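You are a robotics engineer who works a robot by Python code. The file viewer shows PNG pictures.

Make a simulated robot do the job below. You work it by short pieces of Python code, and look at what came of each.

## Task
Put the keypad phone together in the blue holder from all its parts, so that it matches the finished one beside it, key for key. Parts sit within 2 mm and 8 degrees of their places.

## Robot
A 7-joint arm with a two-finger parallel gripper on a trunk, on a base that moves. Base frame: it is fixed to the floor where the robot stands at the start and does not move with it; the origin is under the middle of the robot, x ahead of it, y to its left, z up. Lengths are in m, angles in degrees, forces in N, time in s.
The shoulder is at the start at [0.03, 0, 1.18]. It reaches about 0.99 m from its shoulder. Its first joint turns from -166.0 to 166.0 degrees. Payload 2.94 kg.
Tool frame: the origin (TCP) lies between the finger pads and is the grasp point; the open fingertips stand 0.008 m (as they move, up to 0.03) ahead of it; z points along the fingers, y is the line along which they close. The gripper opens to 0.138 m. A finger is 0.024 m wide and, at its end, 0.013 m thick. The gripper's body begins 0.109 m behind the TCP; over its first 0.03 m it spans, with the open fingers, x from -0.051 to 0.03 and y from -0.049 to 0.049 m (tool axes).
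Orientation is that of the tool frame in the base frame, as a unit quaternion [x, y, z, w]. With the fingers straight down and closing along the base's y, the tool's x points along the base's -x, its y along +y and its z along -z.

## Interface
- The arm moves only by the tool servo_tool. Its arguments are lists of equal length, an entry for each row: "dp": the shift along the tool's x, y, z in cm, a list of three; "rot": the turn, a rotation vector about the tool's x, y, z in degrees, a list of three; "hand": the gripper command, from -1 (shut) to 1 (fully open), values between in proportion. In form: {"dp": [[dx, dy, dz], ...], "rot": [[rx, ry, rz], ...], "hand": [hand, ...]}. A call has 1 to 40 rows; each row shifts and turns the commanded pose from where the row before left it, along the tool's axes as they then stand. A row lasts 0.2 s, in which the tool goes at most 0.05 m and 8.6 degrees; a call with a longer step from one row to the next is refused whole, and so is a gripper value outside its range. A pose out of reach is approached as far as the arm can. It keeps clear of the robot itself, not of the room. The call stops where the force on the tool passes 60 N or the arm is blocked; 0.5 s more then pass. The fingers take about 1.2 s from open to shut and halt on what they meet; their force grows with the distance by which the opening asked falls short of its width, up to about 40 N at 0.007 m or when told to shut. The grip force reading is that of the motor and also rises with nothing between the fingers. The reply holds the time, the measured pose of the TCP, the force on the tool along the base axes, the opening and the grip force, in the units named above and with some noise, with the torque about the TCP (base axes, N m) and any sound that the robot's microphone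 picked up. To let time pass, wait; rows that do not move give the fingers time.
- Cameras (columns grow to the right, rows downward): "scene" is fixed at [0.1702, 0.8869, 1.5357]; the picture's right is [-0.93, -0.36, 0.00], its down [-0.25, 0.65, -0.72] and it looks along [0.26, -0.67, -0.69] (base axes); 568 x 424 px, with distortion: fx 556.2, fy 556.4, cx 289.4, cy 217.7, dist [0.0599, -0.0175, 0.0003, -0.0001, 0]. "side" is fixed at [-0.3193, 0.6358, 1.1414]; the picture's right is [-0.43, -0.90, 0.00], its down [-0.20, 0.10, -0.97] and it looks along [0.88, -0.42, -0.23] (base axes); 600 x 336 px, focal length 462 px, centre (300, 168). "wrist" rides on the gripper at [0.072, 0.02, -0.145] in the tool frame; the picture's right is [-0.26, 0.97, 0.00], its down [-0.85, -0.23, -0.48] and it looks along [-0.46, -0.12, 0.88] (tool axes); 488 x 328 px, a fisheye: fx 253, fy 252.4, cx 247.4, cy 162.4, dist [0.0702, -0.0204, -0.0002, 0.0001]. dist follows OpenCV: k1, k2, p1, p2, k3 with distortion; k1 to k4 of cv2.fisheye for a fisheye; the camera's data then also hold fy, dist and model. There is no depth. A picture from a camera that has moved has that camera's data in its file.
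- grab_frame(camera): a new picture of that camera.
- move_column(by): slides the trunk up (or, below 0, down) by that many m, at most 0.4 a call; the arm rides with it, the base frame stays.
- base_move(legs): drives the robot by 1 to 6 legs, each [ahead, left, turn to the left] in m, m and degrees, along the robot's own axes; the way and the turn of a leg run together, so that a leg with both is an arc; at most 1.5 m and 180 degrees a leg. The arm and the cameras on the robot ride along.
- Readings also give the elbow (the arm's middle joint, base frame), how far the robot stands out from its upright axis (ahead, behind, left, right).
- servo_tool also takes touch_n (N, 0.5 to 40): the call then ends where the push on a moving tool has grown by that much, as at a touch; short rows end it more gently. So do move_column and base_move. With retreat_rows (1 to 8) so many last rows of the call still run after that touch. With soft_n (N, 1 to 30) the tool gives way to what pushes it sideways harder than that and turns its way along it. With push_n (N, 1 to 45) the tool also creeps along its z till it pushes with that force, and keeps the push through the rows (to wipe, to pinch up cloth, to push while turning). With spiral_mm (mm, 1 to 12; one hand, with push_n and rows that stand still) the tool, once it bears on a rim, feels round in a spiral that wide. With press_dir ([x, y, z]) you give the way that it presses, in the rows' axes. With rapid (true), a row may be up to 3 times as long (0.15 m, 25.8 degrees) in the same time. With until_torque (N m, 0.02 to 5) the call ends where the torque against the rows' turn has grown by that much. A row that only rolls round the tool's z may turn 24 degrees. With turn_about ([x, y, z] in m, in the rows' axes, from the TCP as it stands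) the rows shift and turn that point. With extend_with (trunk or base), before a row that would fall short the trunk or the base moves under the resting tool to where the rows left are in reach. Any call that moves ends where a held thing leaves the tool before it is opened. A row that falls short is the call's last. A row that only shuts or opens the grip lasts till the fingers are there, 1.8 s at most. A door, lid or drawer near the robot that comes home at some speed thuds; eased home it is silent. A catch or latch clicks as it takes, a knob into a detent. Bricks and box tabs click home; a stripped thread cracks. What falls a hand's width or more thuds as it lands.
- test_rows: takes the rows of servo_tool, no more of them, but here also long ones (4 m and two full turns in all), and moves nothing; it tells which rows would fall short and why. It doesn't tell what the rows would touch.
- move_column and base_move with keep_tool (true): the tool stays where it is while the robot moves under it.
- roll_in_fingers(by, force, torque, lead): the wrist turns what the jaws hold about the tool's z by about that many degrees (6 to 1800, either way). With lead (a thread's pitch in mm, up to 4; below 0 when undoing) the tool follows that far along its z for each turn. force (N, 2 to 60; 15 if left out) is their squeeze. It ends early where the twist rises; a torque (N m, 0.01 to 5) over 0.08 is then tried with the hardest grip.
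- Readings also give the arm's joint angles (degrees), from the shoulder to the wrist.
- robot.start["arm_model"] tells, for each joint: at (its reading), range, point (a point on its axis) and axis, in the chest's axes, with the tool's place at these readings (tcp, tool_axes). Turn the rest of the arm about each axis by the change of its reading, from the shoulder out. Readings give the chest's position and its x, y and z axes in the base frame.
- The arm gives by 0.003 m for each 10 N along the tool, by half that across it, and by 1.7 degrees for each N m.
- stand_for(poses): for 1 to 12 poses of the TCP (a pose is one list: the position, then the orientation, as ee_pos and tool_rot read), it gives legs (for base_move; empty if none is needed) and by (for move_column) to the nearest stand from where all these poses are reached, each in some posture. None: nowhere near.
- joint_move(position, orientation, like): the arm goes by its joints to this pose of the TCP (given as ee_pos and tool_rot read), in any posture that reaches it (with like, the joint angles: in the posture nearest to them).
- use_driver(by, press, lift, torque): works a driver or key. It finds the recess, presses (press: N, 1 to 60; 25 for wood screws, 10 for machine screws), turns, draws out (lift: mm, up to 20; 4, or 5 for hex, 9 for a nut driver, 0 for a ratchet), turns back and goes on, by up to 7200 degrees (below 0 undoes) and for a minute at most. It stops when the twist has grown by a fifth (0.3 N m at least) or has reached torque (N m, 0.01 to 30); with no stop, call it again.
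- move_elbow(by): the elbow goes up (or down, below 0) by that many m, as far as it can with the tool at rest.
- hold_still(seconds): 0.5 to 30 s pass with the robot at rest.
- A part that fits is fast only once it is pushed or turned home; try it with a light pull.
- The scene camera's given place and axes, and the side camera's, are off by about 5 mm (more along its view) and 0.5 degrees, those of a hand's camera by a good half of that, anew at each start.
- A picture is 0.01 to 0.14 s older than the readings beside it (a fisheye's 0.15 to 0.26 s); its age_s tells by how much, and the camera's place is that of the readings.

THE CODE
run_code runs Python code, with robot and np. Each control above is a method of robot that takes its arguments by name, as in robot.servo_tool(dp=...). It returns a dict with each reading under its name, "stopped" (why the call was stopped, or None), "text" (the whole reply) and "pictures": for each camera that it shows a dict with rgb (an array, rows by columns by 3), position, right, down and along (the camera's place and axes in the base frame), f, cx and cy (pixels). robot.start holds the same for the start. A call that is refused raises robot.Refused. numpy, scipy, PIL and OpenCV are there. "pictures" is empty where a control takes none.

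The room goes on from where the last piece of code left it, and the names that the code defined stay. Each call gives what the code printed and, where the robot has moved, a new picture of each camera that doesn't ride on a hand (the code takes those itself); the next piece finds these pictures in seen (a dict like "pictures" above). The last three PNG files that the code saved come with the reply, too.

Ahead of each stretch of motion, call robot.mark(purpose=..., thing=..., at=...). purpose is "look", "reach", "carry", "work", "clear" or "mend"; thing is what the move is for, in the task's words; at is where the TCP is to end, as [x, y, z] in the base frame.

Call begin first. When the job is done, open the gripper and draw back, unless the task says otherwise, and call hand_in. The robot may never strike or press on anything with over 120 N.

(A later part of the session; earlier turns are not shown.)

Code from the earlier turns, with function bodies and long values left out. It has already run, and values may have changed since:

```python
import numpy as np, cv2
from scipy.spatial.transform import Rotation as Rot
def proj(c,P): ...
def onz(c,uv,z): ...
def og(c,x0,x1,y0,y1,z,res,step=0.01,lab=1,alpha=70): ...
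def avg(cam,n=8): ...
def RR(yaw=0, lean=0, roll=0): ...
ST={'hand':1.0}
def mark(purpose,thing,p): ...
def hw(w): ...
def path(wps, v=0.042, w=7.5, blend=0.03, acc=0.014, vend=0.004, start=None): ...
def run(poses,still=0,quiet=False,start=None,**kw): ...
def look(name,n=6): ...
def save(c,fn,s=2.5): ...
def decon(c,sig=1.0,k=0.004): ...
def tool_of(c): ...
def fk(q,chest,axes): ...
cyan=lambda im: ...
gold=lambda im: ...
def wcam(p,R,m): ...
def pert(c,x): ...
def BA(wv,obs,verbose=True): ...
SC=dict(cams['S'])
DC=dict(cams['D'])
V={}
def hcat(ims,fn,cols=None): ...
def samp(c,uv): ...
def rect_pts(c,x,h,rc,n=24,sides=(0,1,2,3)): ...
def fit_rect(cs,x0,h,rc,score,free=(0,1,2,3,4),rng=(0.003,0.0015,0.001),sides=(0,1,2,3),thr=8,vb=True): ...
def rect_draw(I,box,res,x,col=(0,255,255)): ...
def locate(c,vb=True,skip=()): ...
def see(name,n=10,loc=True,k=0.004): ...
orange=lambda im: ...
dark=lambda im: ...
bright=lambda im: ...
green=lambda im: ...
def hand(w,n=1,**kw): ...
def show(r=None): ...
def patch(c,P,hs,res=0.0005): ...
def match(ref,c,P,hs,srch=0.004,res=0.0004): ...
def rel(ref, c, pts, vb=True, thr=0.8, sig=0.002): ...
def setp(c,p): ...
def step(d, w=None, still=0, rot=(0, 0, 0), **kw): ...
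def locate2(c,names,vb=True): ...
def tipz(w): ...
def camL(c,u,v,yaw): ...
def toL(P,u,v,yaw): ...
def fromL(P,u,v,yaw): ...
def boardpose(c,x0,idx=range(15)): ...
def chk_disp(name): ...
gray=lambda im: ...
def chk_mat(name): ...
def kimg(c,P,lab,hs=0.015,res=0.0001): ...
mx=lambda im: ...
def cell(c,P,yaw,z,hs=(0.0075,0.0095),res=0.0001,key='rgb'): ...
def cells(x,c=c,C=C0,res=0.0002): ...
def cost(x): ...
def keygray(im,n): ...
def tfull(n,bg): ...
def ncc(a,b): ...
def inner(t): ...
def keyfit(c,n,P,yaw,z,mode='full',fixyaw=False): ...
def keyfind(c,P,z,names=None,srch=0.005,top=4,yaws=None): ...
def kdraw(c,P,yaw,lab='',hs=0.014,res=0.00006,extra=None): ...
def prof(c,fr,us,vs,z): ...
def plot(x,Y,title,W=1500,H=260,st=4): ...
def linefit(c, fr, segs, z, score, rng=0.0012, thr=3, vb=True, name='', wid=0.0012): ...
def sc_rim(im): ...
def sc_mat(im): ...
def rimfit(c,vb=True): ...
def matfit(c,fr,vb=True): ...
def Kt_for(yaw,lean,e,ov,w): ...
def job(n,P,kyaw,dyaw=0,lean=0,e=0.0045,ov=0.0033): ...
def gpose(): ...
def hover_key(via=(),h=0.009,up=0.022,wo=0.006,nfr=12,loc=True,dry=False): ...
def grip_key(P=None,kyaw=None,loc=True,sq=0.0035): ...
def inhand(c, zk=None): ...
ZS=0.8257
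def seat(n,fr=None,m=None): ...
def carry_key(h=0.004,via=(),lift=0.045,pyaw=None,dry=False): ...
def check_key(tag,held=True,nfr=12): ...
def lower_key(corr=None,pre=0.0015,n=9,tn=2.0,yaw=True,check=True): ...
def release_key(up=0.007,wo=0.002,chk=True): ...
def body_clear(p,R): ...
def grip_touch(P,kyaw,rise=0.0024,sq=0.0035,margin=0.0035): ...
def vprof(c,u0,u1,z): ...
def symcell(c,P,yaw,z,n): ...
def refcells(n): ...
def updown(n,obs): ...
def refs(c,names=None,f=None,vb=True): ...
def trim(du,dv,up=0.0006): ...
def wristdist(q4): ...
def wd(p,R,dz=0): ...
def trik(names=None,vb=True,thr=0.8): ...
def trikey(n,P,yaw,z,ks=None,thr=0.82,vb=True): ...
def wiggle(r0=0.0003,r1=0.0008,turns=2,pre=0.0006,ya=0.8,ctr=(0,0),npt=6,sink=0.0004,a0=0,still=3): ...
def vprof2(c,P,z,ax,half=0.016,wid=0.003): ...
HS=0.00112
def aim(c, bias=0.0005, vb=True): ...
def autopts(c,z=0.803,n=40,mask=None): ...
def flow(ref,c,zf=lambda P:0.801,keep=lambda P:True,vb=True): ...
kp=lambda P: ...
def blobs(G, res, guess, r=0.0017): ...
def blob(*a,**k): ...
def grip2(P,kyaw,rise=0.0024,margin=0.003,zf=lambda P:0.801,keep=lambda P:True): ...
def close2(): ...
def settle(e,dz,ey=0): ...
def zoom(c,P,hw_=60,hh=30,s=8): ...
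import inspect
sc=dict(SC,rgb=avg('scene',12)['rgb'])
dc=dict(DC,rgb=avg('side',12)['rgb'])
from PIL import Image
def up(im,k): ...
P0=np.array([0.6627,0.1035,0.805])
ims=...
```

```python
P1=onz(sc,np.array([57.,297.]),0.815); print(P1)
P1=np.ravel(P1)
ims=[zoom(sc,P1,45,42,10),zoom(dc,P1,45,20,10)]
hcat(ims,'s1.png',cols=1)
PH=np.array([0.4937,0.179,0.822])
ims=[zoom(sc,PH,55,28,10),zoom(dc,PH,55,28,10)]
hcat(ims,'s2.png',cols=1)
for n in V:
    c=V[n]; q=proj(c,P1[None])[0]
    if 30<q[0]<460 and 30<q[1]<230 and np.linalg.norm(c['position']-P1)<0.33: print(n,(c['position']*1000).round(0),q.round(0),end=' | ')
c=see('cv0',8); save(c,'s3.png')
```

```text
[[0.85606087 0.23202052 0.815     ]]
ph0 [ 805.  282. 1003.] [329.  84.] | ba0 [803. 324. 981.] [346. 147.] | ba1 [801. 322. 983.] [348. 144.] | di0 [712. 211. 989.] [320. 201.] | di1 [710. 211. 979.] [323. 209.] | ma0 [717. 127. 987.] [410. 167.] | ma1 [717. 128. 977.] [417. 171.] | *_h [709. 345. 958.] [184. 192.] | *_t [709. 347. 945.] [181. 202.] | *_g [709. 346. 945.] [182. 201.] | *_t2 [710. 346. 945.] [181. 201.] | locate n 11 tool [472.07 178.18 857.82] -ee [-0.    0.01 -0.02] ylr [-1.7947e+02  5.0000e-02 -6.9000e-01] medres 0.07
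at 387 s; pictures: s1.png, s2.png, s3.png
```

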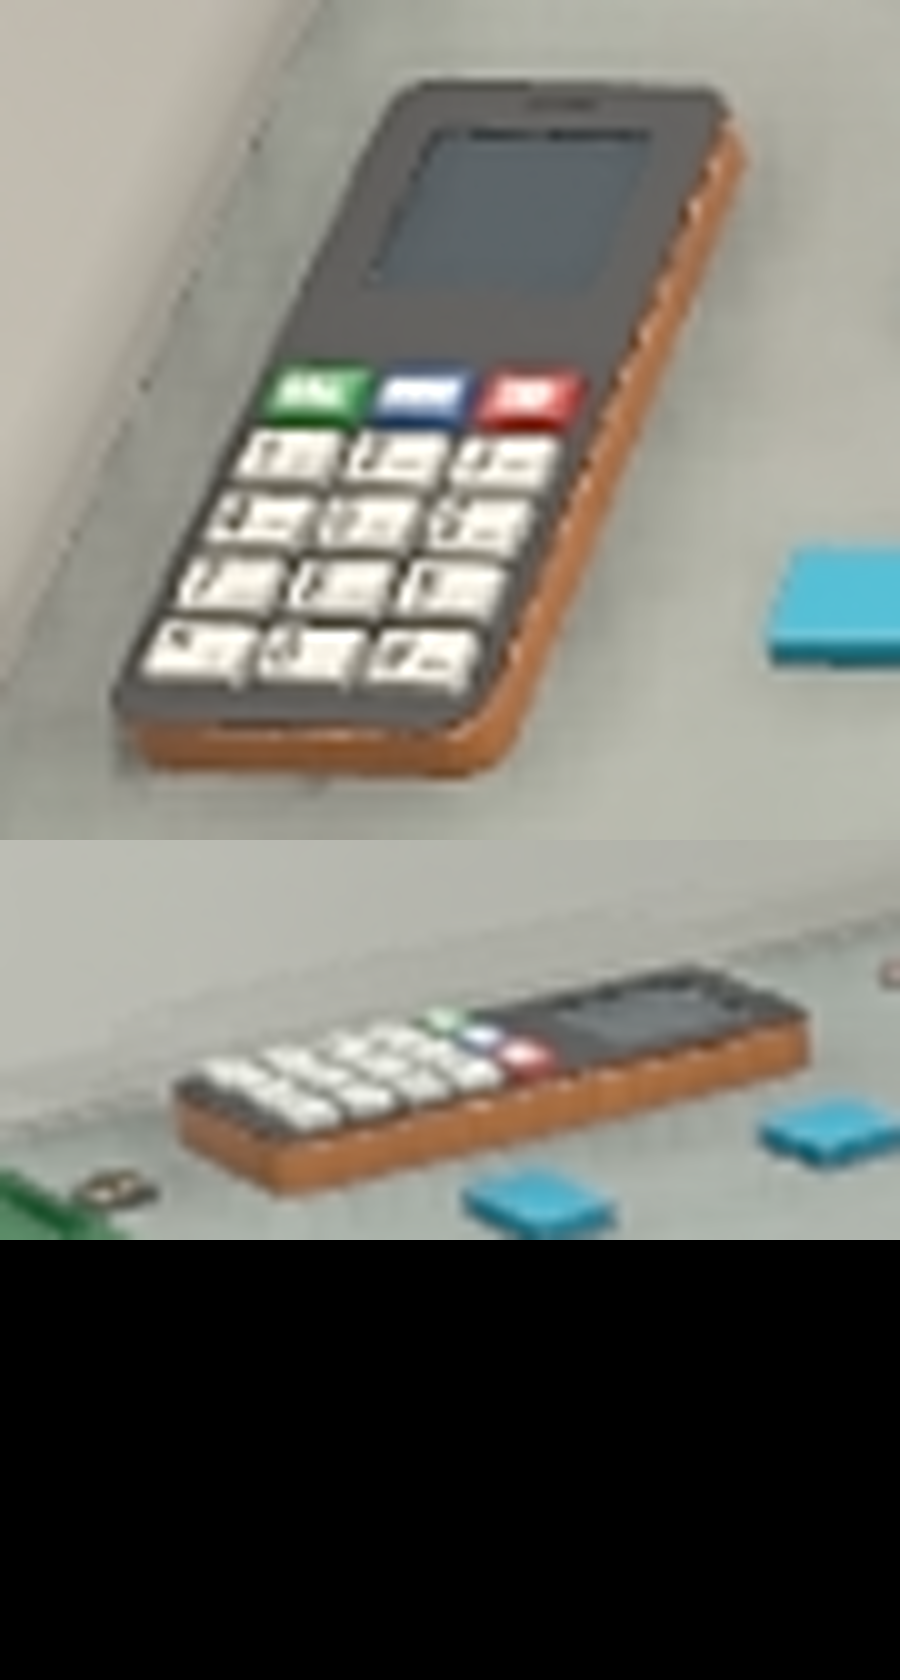

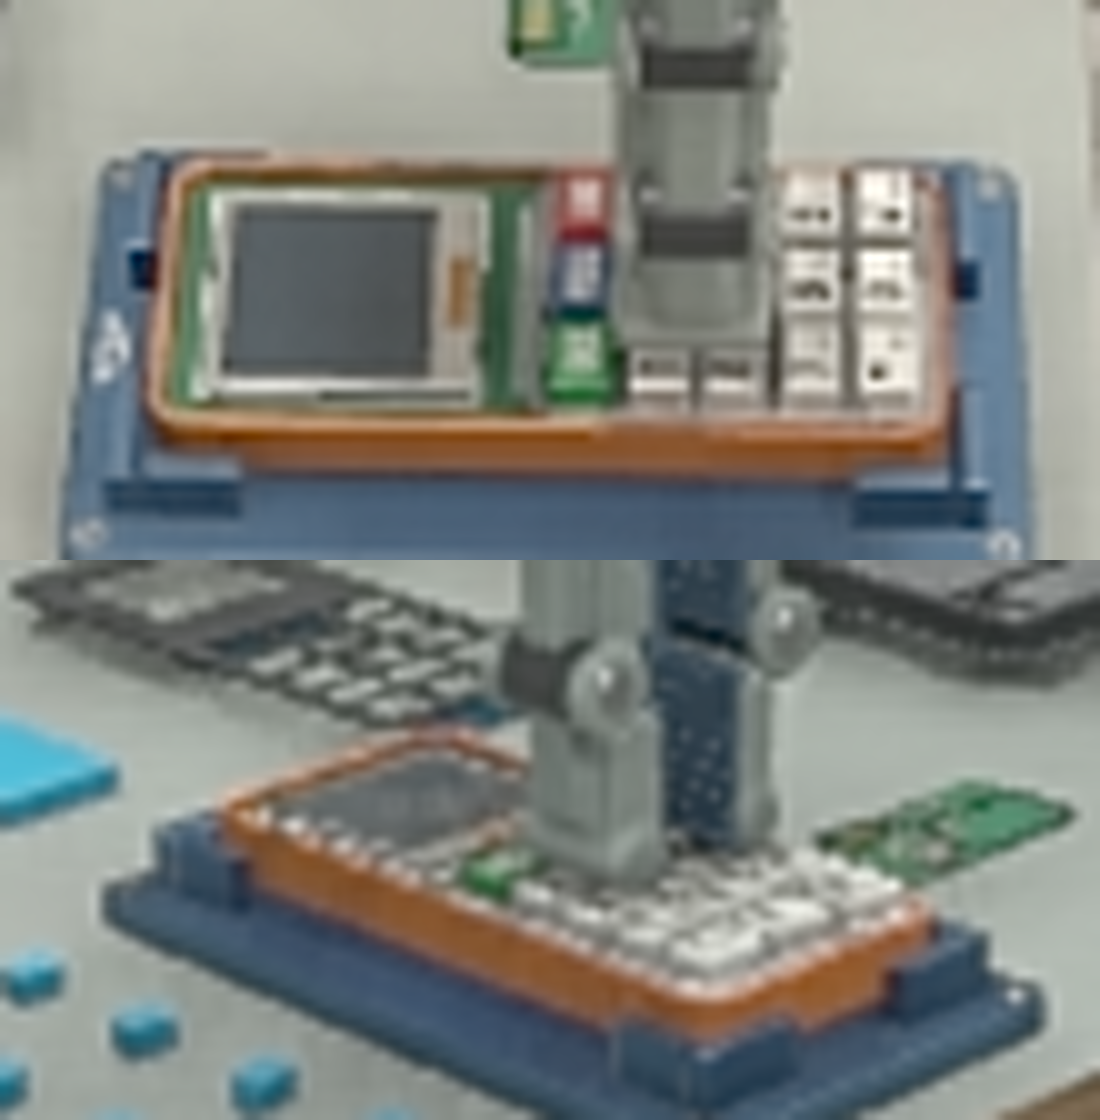

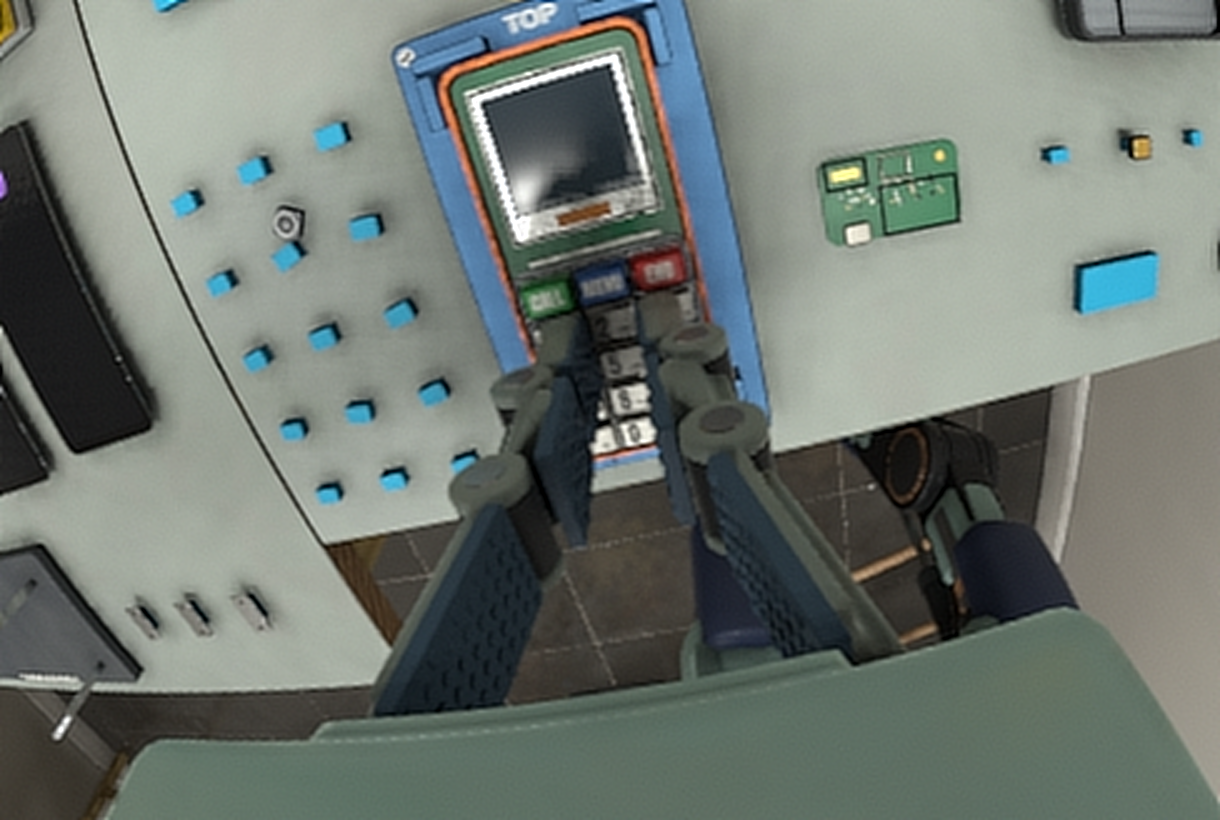

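```python
ims=[zoom(V[n],P1,75,62,5) for n in ['ph0','ba0','di0','*_t']]
print([np.shape(i) if isinstance(i,np.ndarray) else i.size for i in ims])
hcat(ims,'s1.png',cols=2)
```

```text
[(750, 620), (750, 620), (750, 620), (750, 620)]
at 387 s; pictures: s1.png
```

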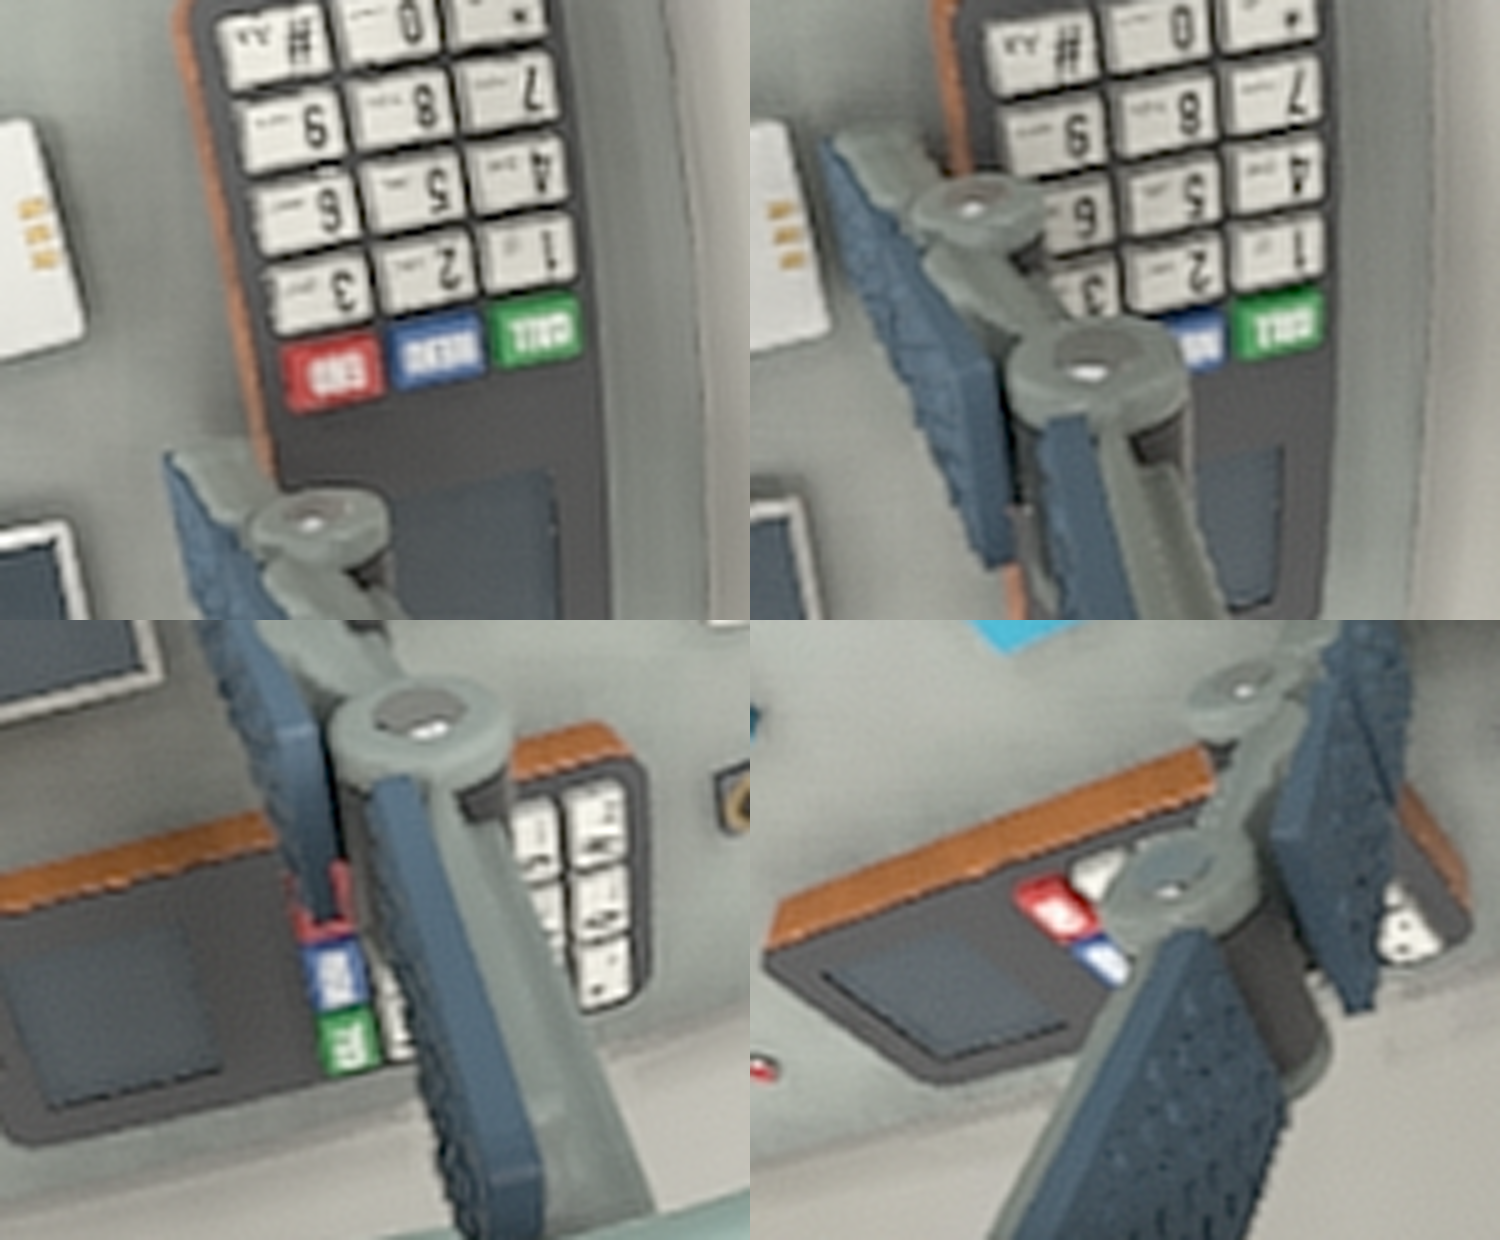

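```python
CV=np.array([0.6627,0.1033]); GO=0.014
Rg=RR(-179.5,0,0)
mark('reach','front cover',np.array([CV[0]+GO,CV[1],0.8305]))
ps=path([(np.array([0.4725,0.1782,0.868]),ST['R'],ST['hand']),(np.array([0.508,0.178,0.880]),Rg,hw(0.068))],blend=0.008)
print(len(ps))
run(ps,still=4)
c=see('cv1',10); f=rimfit(c); o=refs(c,f=f)
save(c,'s1.png')
hcat([og(c,0.42,0.57,0.14,0.22,ZS+HS,0.00012)],'s2.png')
```

```text
4
t 388.3 ee [506.2 179.3 881.8] ylr [-1.7967e+02 -1.0000e-02  5.8000e-01] F [ 0.2 -0.  -0. ] T [ 0.04 -0.01  0.01] w 67.8 gf 0.0 []
locate n 10 tool [507.92 178.09 880.61] -ee [ 1.76 -1.21 -1.19] ylr [-1.7948e+02  6.0000e-02  4.8000e-01] medres 0.08
rim [4.9464e+02 1.7863e+02 4.6000e-01] n [(7, 0.04), (26, 0.15)]
   refs {'CALL': ((-0.62, -0.01), 0.95), '5': ((-0.54, 0.33), 0.85), 'END': ((-0.64, 0.35), 0.97), '#': ((-0.58, 0.25), 0.79), '6': ((-0.68, 0.56), 0.87), 'MENU': ((-0.6, 0.2), 0.97), '4': ((-0.61, 0.21), 0.91), '*': ((-0.54, 0.15), 0.86), '0': ((-0.19, 0.43), 0.82), '1': ((-0.72, 0.03), 0.89), '8': ((-0.58, 0.37), 0.89), '7': ((-0.61, 0.22), 0.88), '9': ((-0.64, 0.53), 0.86), '3': ((-0.39, 0.41), 0.89), '2': ((-0.28, 0.48), 0.9)}
at 388 s; pictures: scene, side, s1.png, s2.png
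```

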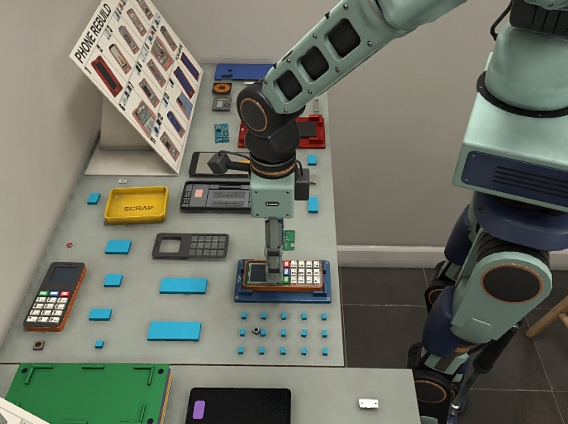

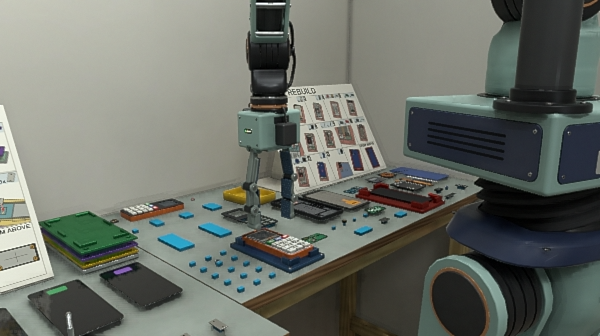

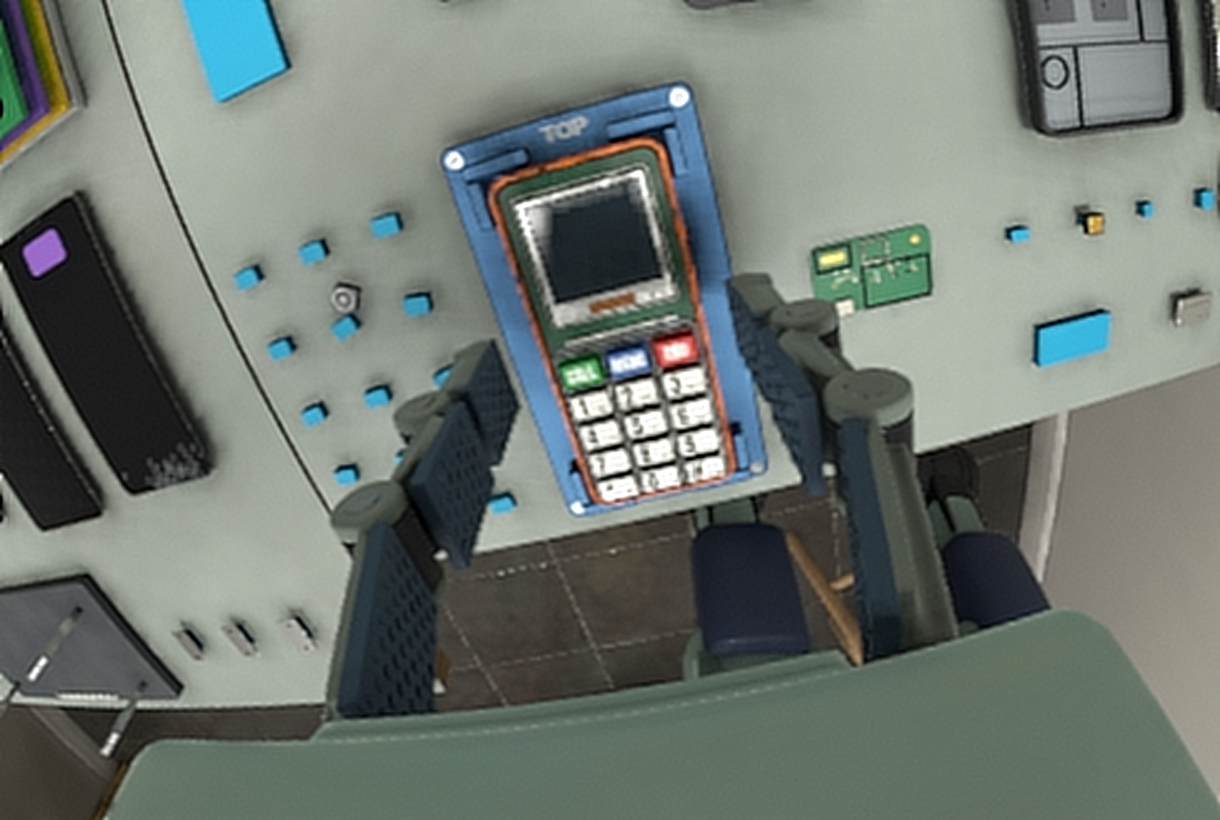

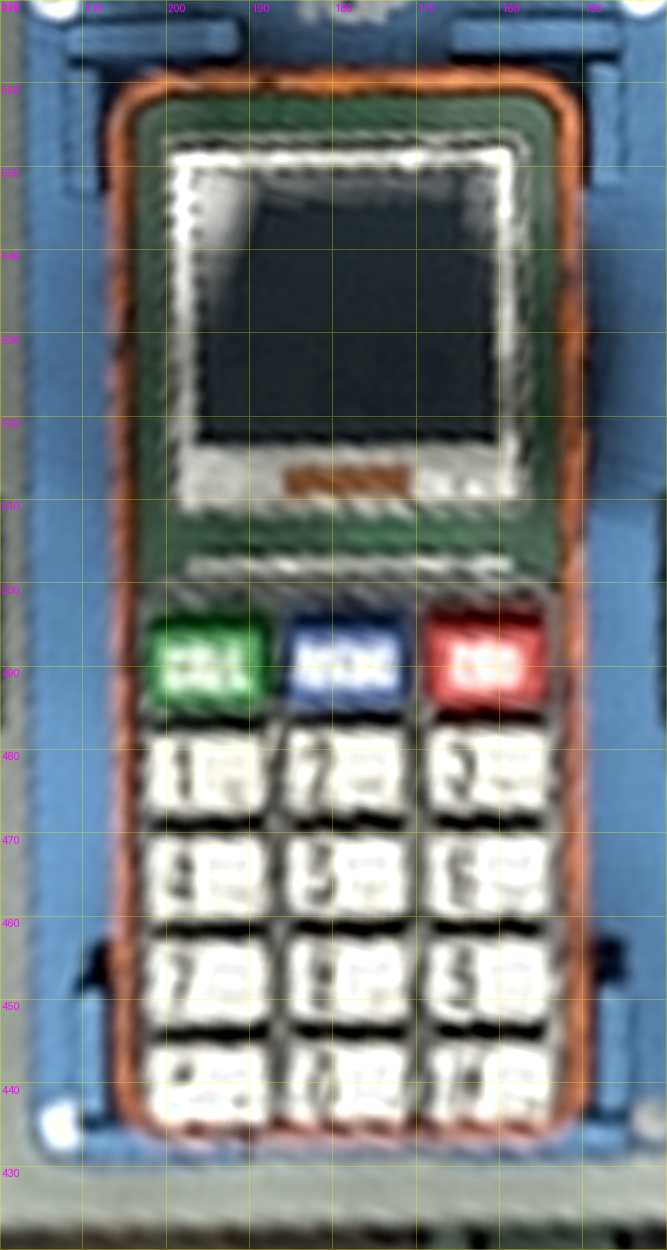

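```python
pg=np.array([CV[0]+GO,CV[1],0.844])
ps=path([(np.array([0.62,0.128,0.878]),Rg),(pg+[0,0,0.012],Rg),(pg,Rg)],blend=0.03)
print(len(ps)); run(ps,still=4)
c=see('cv2',10); save(c,'s1.png')
hcat([og(c,0.585,0.74,0.06,0.145,0.805,0.00015)],'s2.png')
```

```text
8
t 390.8 ee [675.9 104.2 844.5] ylr [-179.78   -0.      0.  ] F [0.  0.  0.1] T [-0.01  0.03  0.  ] w 67.8 gf 0.0 []
locate n 4 tool [677.88 103.24 843.65] -ee [ 1.95 -0.97 -0.85] ylr [-1.796e+02  1.000e-02 -6.000e-02] medres 0.01
at 391 s; pictures: scene, side, s1.png, s2.png
```

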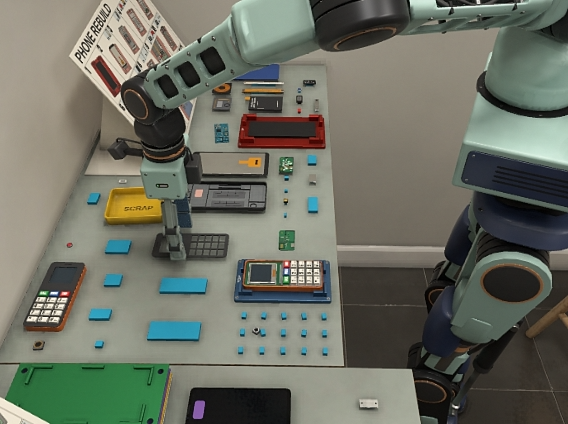

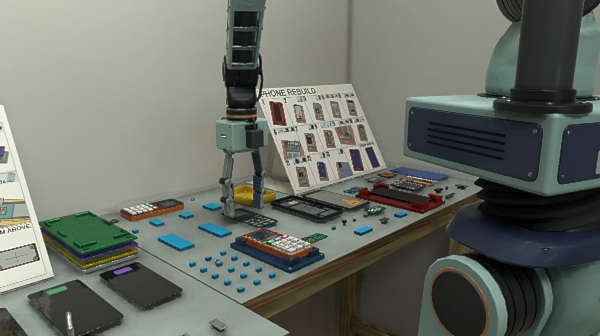

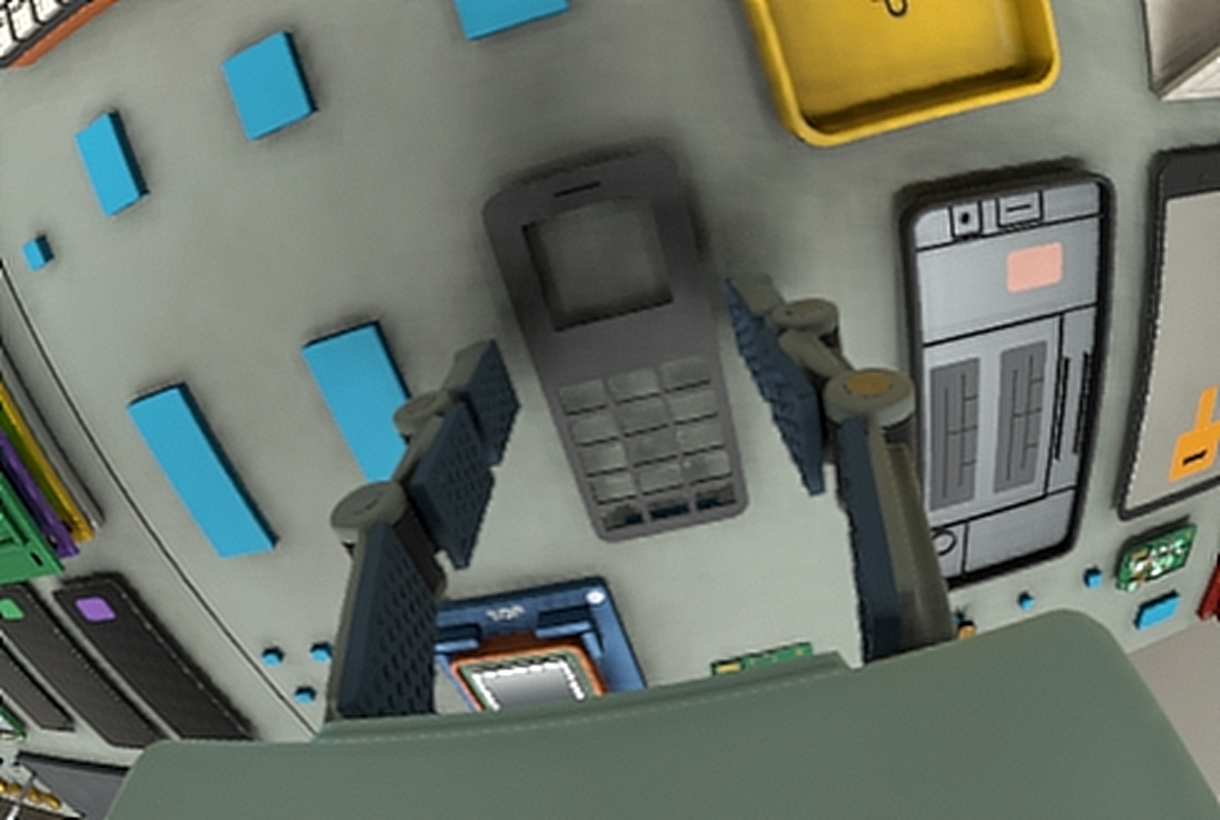

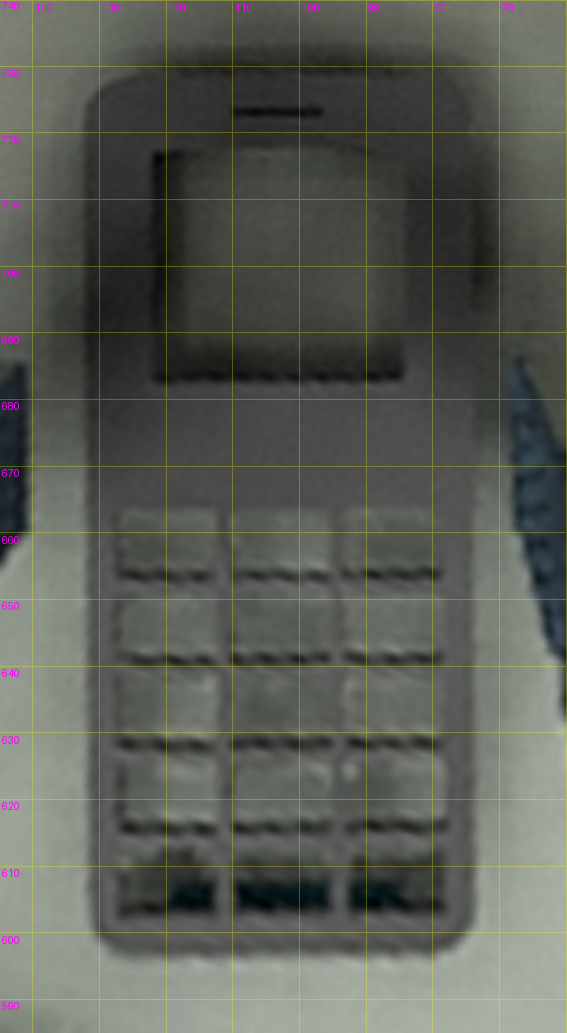

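```python
from scipy.ndimage import gaussian_filter1d, map_coordinates
def gray(c): return np.asarray(c['rgb'],float).mean(2)
def cpose(x):
    # x: u,v,z (m), yaw,pitch,roll (deg) of the cover's top face
    return np.array(x[:3]),Rot.from_euler('ZYX',x[3:6],degrees=True).as_matrix()
def edge_pts(L=0.132,W=0.058):
    E=[]
    for s in np.arange(-0.056,0.0561,0.002):
        E.append(([s,W/2,0],[0,1,0],'L')); E.append(([s,-W/2,0],[0,-1,0],'R'))
    for s in np.arange(-0.020,0.0201,0.002):
        E.append(([-L/2,s,0],[-1,0,0],'N')); E.append(([L/2,s,0],[1,0,0],'F'))
    return E
def edge_meas(c,x,E,rng=0.002,thr=4,sign=1):
    p,R=cpose(x); G=gray(c); out=[]
    t=np.arange(-rng,rng+1e-9,0.00005)
    for a,n,l in E:
        a=np.array(a,float); n=np.array(n,float); tg=np.array([-n[1],n[0],0])
        pr=0
        for k in(-0.0007,0,0.0007):
            q=proj(c,p+(a+k*tg+t[:,None]*n)@R.T); pr=pr+map_coordinates(G,[q[:,1],q[:,0]],order=3,mode='nearest',prefilter=False)/3
        g=gaussian_filter1d(pr,4,order=1,mode='nearest')*20*sign; g=np.abs(g) if sign==2 else g
        i=g.argmax()
        if 3<i<len(t)-4 and g[i]>thr:
            w=np.clip(g-0.6*g[i],0,None); w[np.abs(t-t[i])>0.0007]=0
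            out.append((l,a,n,(w*t).sum()/w.sum(),g[i]))
    return out
c=V['cv2']; x=np.array([0.6628,0.1029,0.8052,0.5,0,0])
M=edge_meas(c,x,edge_pts())
for l in 'LRNF':
    m=[q for q in M if q[0]==l]
    print(l,[(int(round((q[1][0] if l in'LR' else q[1][1])*1000)),round(q[3]*1000,2),int(q[4])) for q in m][::2])
print(c['position'],c['tp'])
```

```text
L [(-56, np.float64(0.39), 30), (-52, np.float64(0.24), 29), (-48, np.float64(0.12), 27), (-44, np.float64(0.22), 28), (-40, np.float64(0.34), 33), (-36, np.float64(0.15), 32), (-32, np.float64(0.11), 26), (-28, np.float64(0.18), 24), (-24, np.float64(0.28), 29), (-20, np.float64(0.15), 30), (-16, np.float64(0.09), 25), (-12, np.float64(0.14), 30), (-8, np.float64(0.22), 28), (-4, np.float64(0.03), 26), (0, np.float64(0.15), 23), (4, np.float64(0.16), 27), (8, np.float64(0.02), 22), (12, np.float64(0.12), 17), (16, np.float64(0.07), 16), (20, np.float64(0.09), 14), (24, np.float64(0.16), 16), (28, np.float64(0.15), 13), (32, np.float64(-0.01), 16), (36, np.float64(0.06), 18), (40, np.float64(-0.0), 18), (44, np.float64(-0.04), 15), (48, np.float64(0.09), 16), (52, np.float64(0.05), 16), (56, np.float64(0.14), 18)]
R [(-56, np.float64(-0.3), 35), (-52, np.float64(-0.14), 31), (-48, np.float64(-0.3), 28), (-44, np.float64(-0.38), 23), (-40, np.float64(-0.04), 23), (-36, np.float64(-0.21), 20), (-32, np.float64(-0.19), 19), (-28, np.float64(-0.15), 21), (-24, np.float64(-0.26), 21), (-20, np.float64(-0.02), 17), (-16, np.float64(-0.03), 21), (-12, np.float64(-0.17), 21), (-8, np.float64(-0.19), 16), (-4, np.float64(-0.02), 17), (0, np.float64(-0.06), 13), (4, np.float64(0.38), 10), (8, np.float64(1.11), 6), (34, np.float64(1.59), 4), (38, np.float64(1.7), 5), (42, np.float64(1.65), 5), (46, np.float64(1.6), 6), (50, np.float64(1.6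), 4)]
N [(-20, np.float64(0.02), 33), (-16, np.float64(0.3), 36), (-12, np.float64(0.3), 32), (-8, np.float64(-0.04), 34), (-4, np.float64(0.06), 32), (0, np.float64(0.12), 29), (4, np.float64(0.06), 27), (8, np.float64(0.19), 31), (12, np.float64(0.28), 35), (16, np.float64(0.16), 28), (20, np.float64(-0.03), 25)]
F [(-20, np.float64(0.92), 5), (-16, np.float64(1.44), 6), (-12, np.float64(1.56), 7), (-4, np.float64(1.5), 6), (2, np.float64(1.6), 7), (6, np.float64(1.66), 5), (10, np.float64(1.67), 8), (14, np.float64(1.65), 8), (18, np.float64(1.69), 5)]
[0.74734773 0.08489364 0.98702405] [0.67787836 0.10323659 0.84364625]
at 391 s; pictures: none, as the robot has not moved
```

```python
step([[-0.0007,-0.0001,-0.005],[-0.0003,0,-0.005],[0,0,-0.0028]],w=0.064,still=3,touch_n=4)
c=see('cv3',10,loc=False)
p=flow(V['cv2'],c,zf=lambda P:0.801,keep=lambda P:True); setp(c,p)
print(c['tp']*1000, 'tip z closed',(c['tp'][2]-tipz(0.058))*1000)
M=edge_meas(c,x,edge_pts())
for l in 'LRN':
    m=[q for q in M if q[0]==l]
    print(l,[(int(round((q[1][0] if l in'LR' else q[1][1])*1000)),float(round(q[3]*1000,2)),int(q[4])) for q in m][::2])
save(c,'s1.png')
sc=dict(SC,rgb=avg('scene',8)['rgb']); dc=dict(DC,rgb=avg('side',8)['rgb'])
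hcat([zoom(sc,P0,50,22,10),zoom(dc,P0,50,22,10)],'s2.png',cols=1)
```

```text
t 392.2 ee [672.5 104.3 832.2] ylr [-179.78   -0.      0.  ] F [-0.1 -0.   0.4] T [0.04 0.01 0.  ] w 63.5 gf 0.1 []
   flow n 59 tool - ref [ -1.32   0.03 -13.24] by ee [ -3.38   0.08 -12.3 ] medres 0.09
[676.55776284 103.26450672 830.4016699 ] tip z closed 800.5751959624338
L [(-56, 0.14, 29), (-52, 0.08, 30), (-48, 0.24, 29), (-44, 0.2, 30), (-40, 0.11, 34), (-36, 0.18, 30), (-32, 0.16, 24), (-28, 0.24, 29), (-24, 0.11, 28), (-20, 0.12, 30), (-16, 0.19, 33), (-12, 0.14, 27), (-8, 0.08, 30), (-4, 0.11, 25), (0, 0.12, 24), (4, 0.05, 19), (30, 0.28, 5), (34, 0.11, 10), (38, 0.31, 8), (42, 0.25, 12), (46, 0.14, 15), (50, 0.23, 21), (54, 0.01, 22)]
R [(-56, -0.41, 37), (-52, -0.2, 34), (-48, -0.28, 34), (-44, -0.22, 28), (-40, -0.2, 26), (-36, -0.15, 25), (-32, 0.13, 18), (-28, -0.02, 14), (-24, -0.29, 16), (-20, -0.27, 16), (-16, -0.09, 20), (-12, -0.23, 24), (-8, -0.18, 21), (-4, 0.11, 14), (0, -0.18, 14), (4, -0.02, 4), (22, 1.73, 12), (26, 1.71, 11), (40, 1.39, 5), (44, 1.44, 8), (48, 1.57, 4), (54, -0.6, 4)]
N [(-20, 0.02, 39), (-16, 0.06, 36), (-12, -0.28, 31), (-8, -0.04, 32), (-4, 0.09, 37), (0, 0.2, 36), (4, -0.05, 34), (8, -0.14, 34), (12, -0.04, 31), (16, 0.11, 26), (20, 0.09, 25)]
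at 392 s; pictures: scene, side, s1.png, s2.png
```

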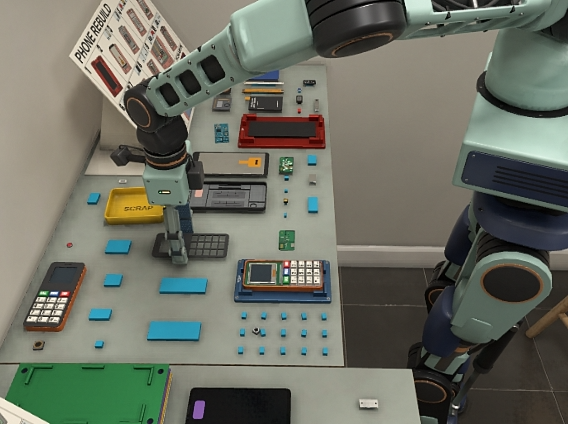

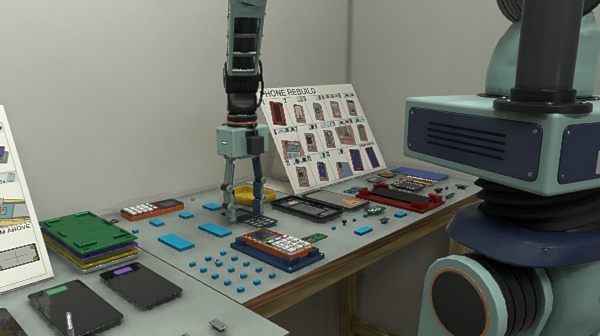

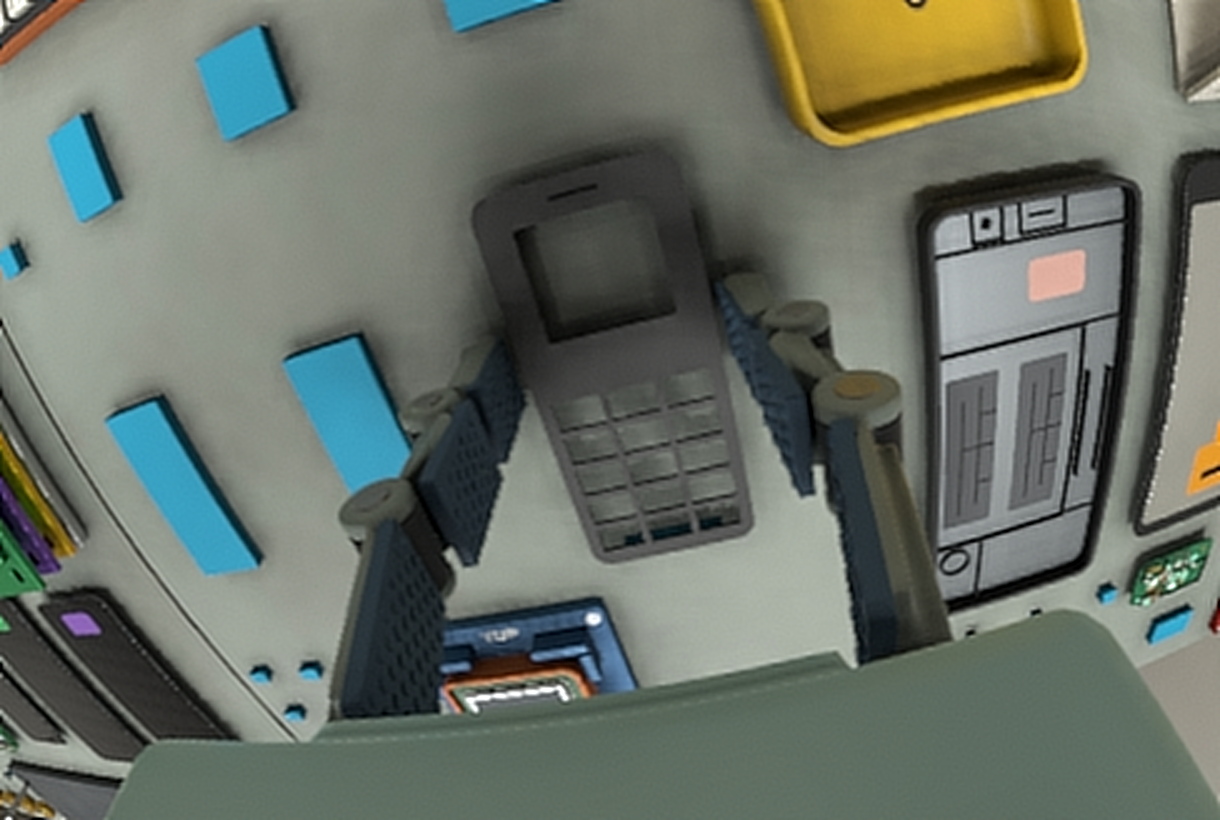

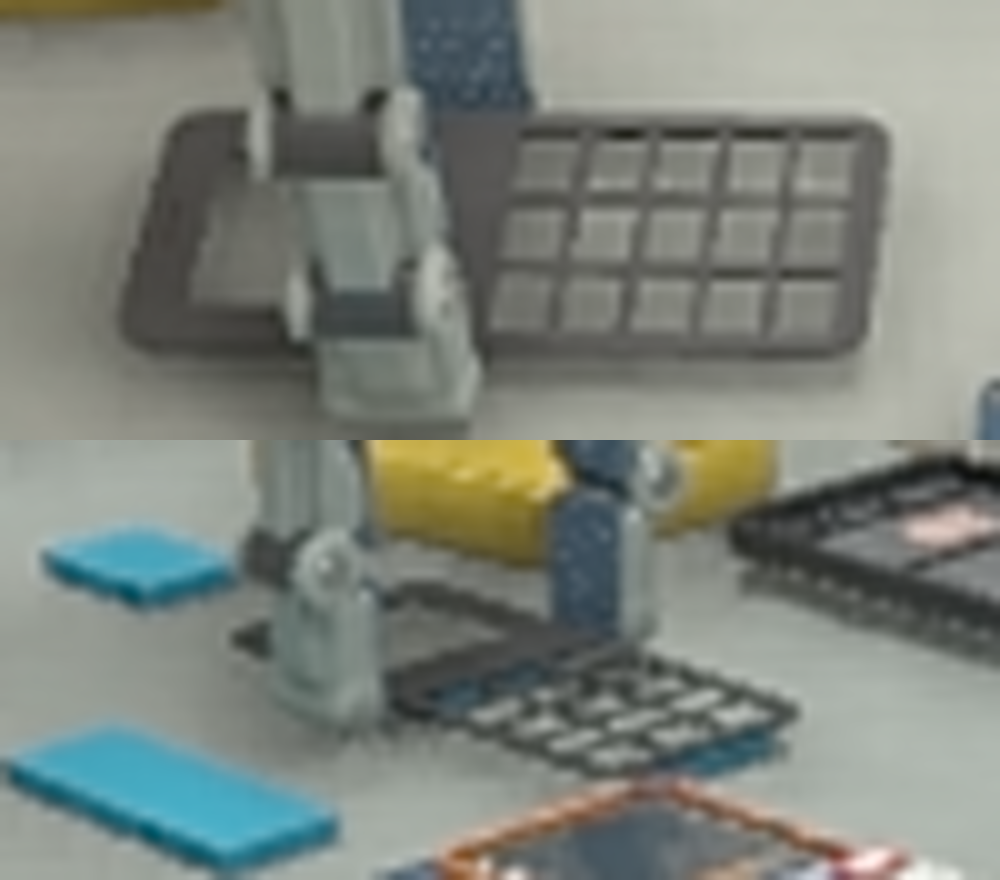

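```python
hand(0.0548,n=4)
c=see('cv4',10,loc=False)
p=flow(V['cv3'],c,zf=lambda P:0.801,keep=lambda P:not(0.59<P[0]<0.735 and 0.065<P[1]<0.14)); setp(c,p)
M=edge_meas(c,x,edge_pts())
for l in 'LRN':
    m=[q for q in M if q[0]==l]
    print(l,[(int(round((q[1][0] if l in'LR' else q[1][1])*1000)),float(round(q[3]*1000,2)),int(q[4])) for q in m][::2])
save(c,'s1.png')
```

```text
t 393.4 ee [672.6 104.4 832.3] ylr [-179.78   -0.      0.  ] F [ 0.  -0.1 -0.1] T [-0.02 -0.02  0.  ] w 58.1 gf 15.2 []
   flow n 71 tool - ref [ 0.03 -0.08  0.36] by ee [0.03 0.09 0.1 ] medres 0.08
L [(-56, 0.16, 29), (-52, 0.12, 30), (-48, 0.16, 31), (-44, 0.16, 34), (-40, 0.16, 37), (-36, 0.23, 31), (-32, 0.21, 25), (-28, 0.3, 30), (-24, 0.19, 31), (-20, 0.35, 32), (-16, 0.24, 34), (-12, 0.35, 24), (-8, 0.26, 29), (-4, 0.43, 31), (0, 0.01, 24), (6, 1.79, 4), (12, 1.73, 6), (16, 1.17, 7), (20, 1.42, 8), (24, 1.45, 7), (28, 0.66, 8), (32, 0.53, 11), (36, 0.48, 17), (40, 0.52, 19), (44, 0.53, 23), (48, 0.52, 24), (52, 0.69, 20), (56, 0.54, 25)]
R [(-56, 0.14, 33), (-52, 0.08, 39), (-48, -0.09, 34), (-44, 0.09, 24), (-40, 0.06, 27), (-36, 0.01, 23), (-32, 0.24, 15), (-28, 0.15, 14), (-24, -0.17, 17), (-20, -0.19, 15), (-16, 0.05, 17), (-12, 0.01, 15), (-8, -0.06, 14), (-4, -0.41, 14), (0, -1.05, 6), (8, 1.27, 8), (14, 0.86, 5), (18, 0.63, 8), (24, 1.33, 14), (28, 1.74, 5), (40, 1.53, 7), (44, 1.23, 7), (48, 1.62, 4), (54, -0.46, 10)]
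N [(-20, 0.48, 39), (-16, 0.6, 41), (-12, 0.7, 35), (-8, 0.72, 32), (-4, 0.94, 33), (0, 0.87, 38), (4, 0.95, 38), (8, 0.9, 31), (12, 1.12, 26), (16, 1.15, 28), (20, 1.25, 32)]
at 393 s; pictures: scene, side, s1.png
```

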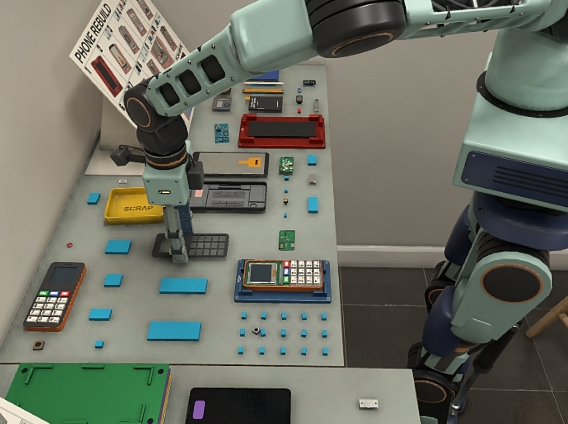

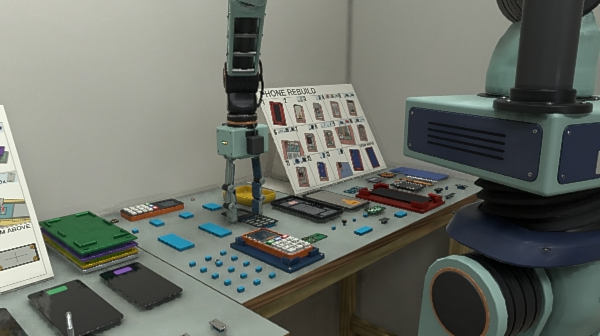

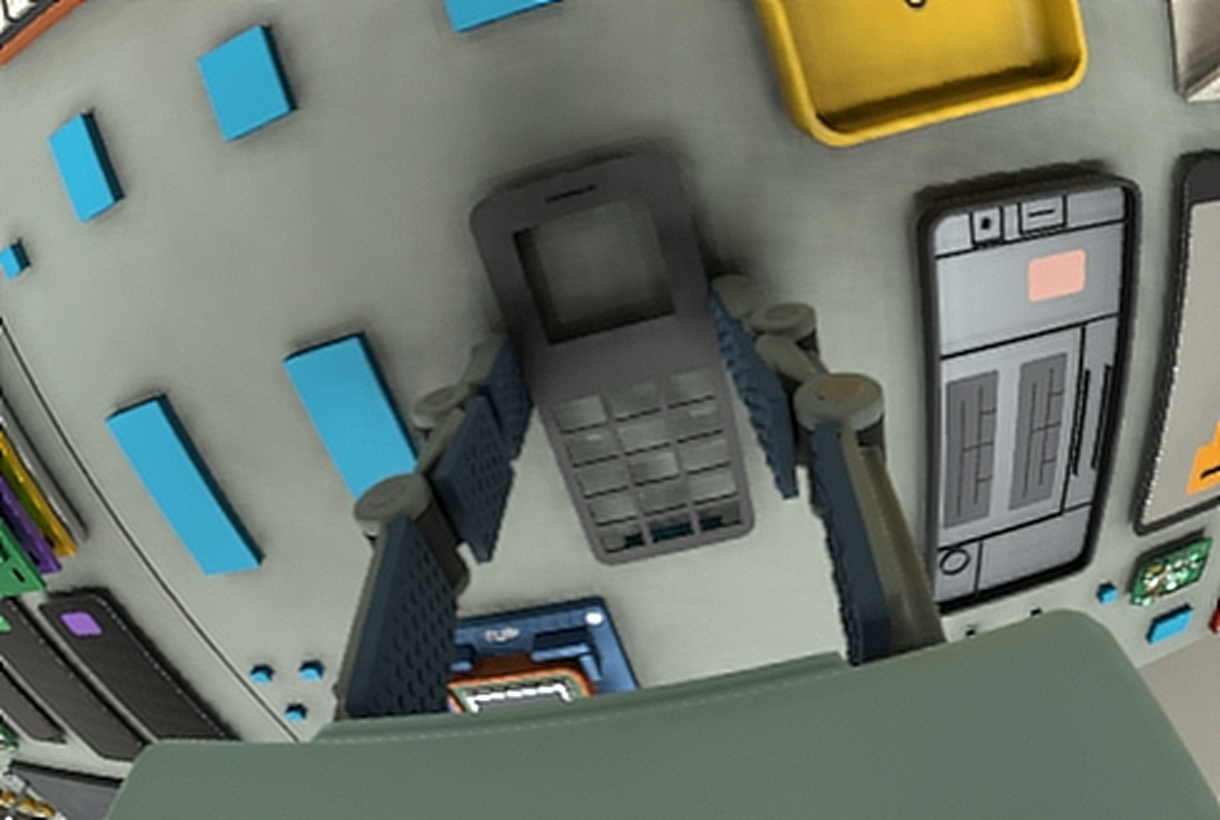

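```python
mark('carry','front cover',np.array([0.5082,0.1787,0.8485]))
p0=ST['p'].copy()
ps=path([(p0+[0,0,0.015],Rg),(p0+[-0.004,0.002,0.040],Rg)],blend=0.01)
print(len(ps)); run(ps,still=4)
c=see('cv5',14,loc=False)
save(c,'s1.png')
# cover in the tool frame, from cv4
c4=V['cv4']; pc,Rc=cpose(x); pT=c4['tR'].T@(pc-c4['tp']); RTc=c4['tR'].T@Rc
def held(c,pT,RTc):
    p=c['tp']+c['tR']@pT; R=c['tR']@RTc
    return np.r_[p,Rot.from_matrix(R).as_euler('ZYX',degrees=True)]
x5=held(c,pT,RTc); print(x5)
M=edge_meas(c,x5,edge_pts())
for l in 'LRNF':
    m=[q for q in M if q[0]==l]
    print(l,[(int(round((q[1][0] if l in'LR' else q[1][1])*1000)),float(round(q[3]*1000,2)),int(q[4])) for q in m][::2])
hcat([og(c,x5[0]-0.075,x5[0]+0.075,x5[1]-0.04,x5[1]+0.04,x5[2],0.00013)],'s2.png')
```

```text
4
t 395.1 ee [669.5 105.9 871.1] ylr [-179.78   -0.      0.  ] F [-0.2  0.1 -0.3] T [-0.   -0.03  0.01] w 58.1 gf 15.3 []
[ 6.55740391e-01  1.05625115e-01  8.45535535e-01  4.97154282e-01
  6.55144587e-04 -8.12616414e-02]
Traceback (most recent call last):
  File "code212", line 13, in <module>
    M=edge_meas(c,x5,edge_pts())
  File "code209", line 20, in edge_meas
    q=proj(c,p+(a+k*tg+t[:,None]*n)@R.T); pr=pr+map_coordinates(G,[q[:,1],q[:,0]],order=3,mode='nearest',prefilter=False)/3
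TypeError: 'numpy.ndarray' object is not callable
at 395 s; pictures: scene, side, s1.png
```

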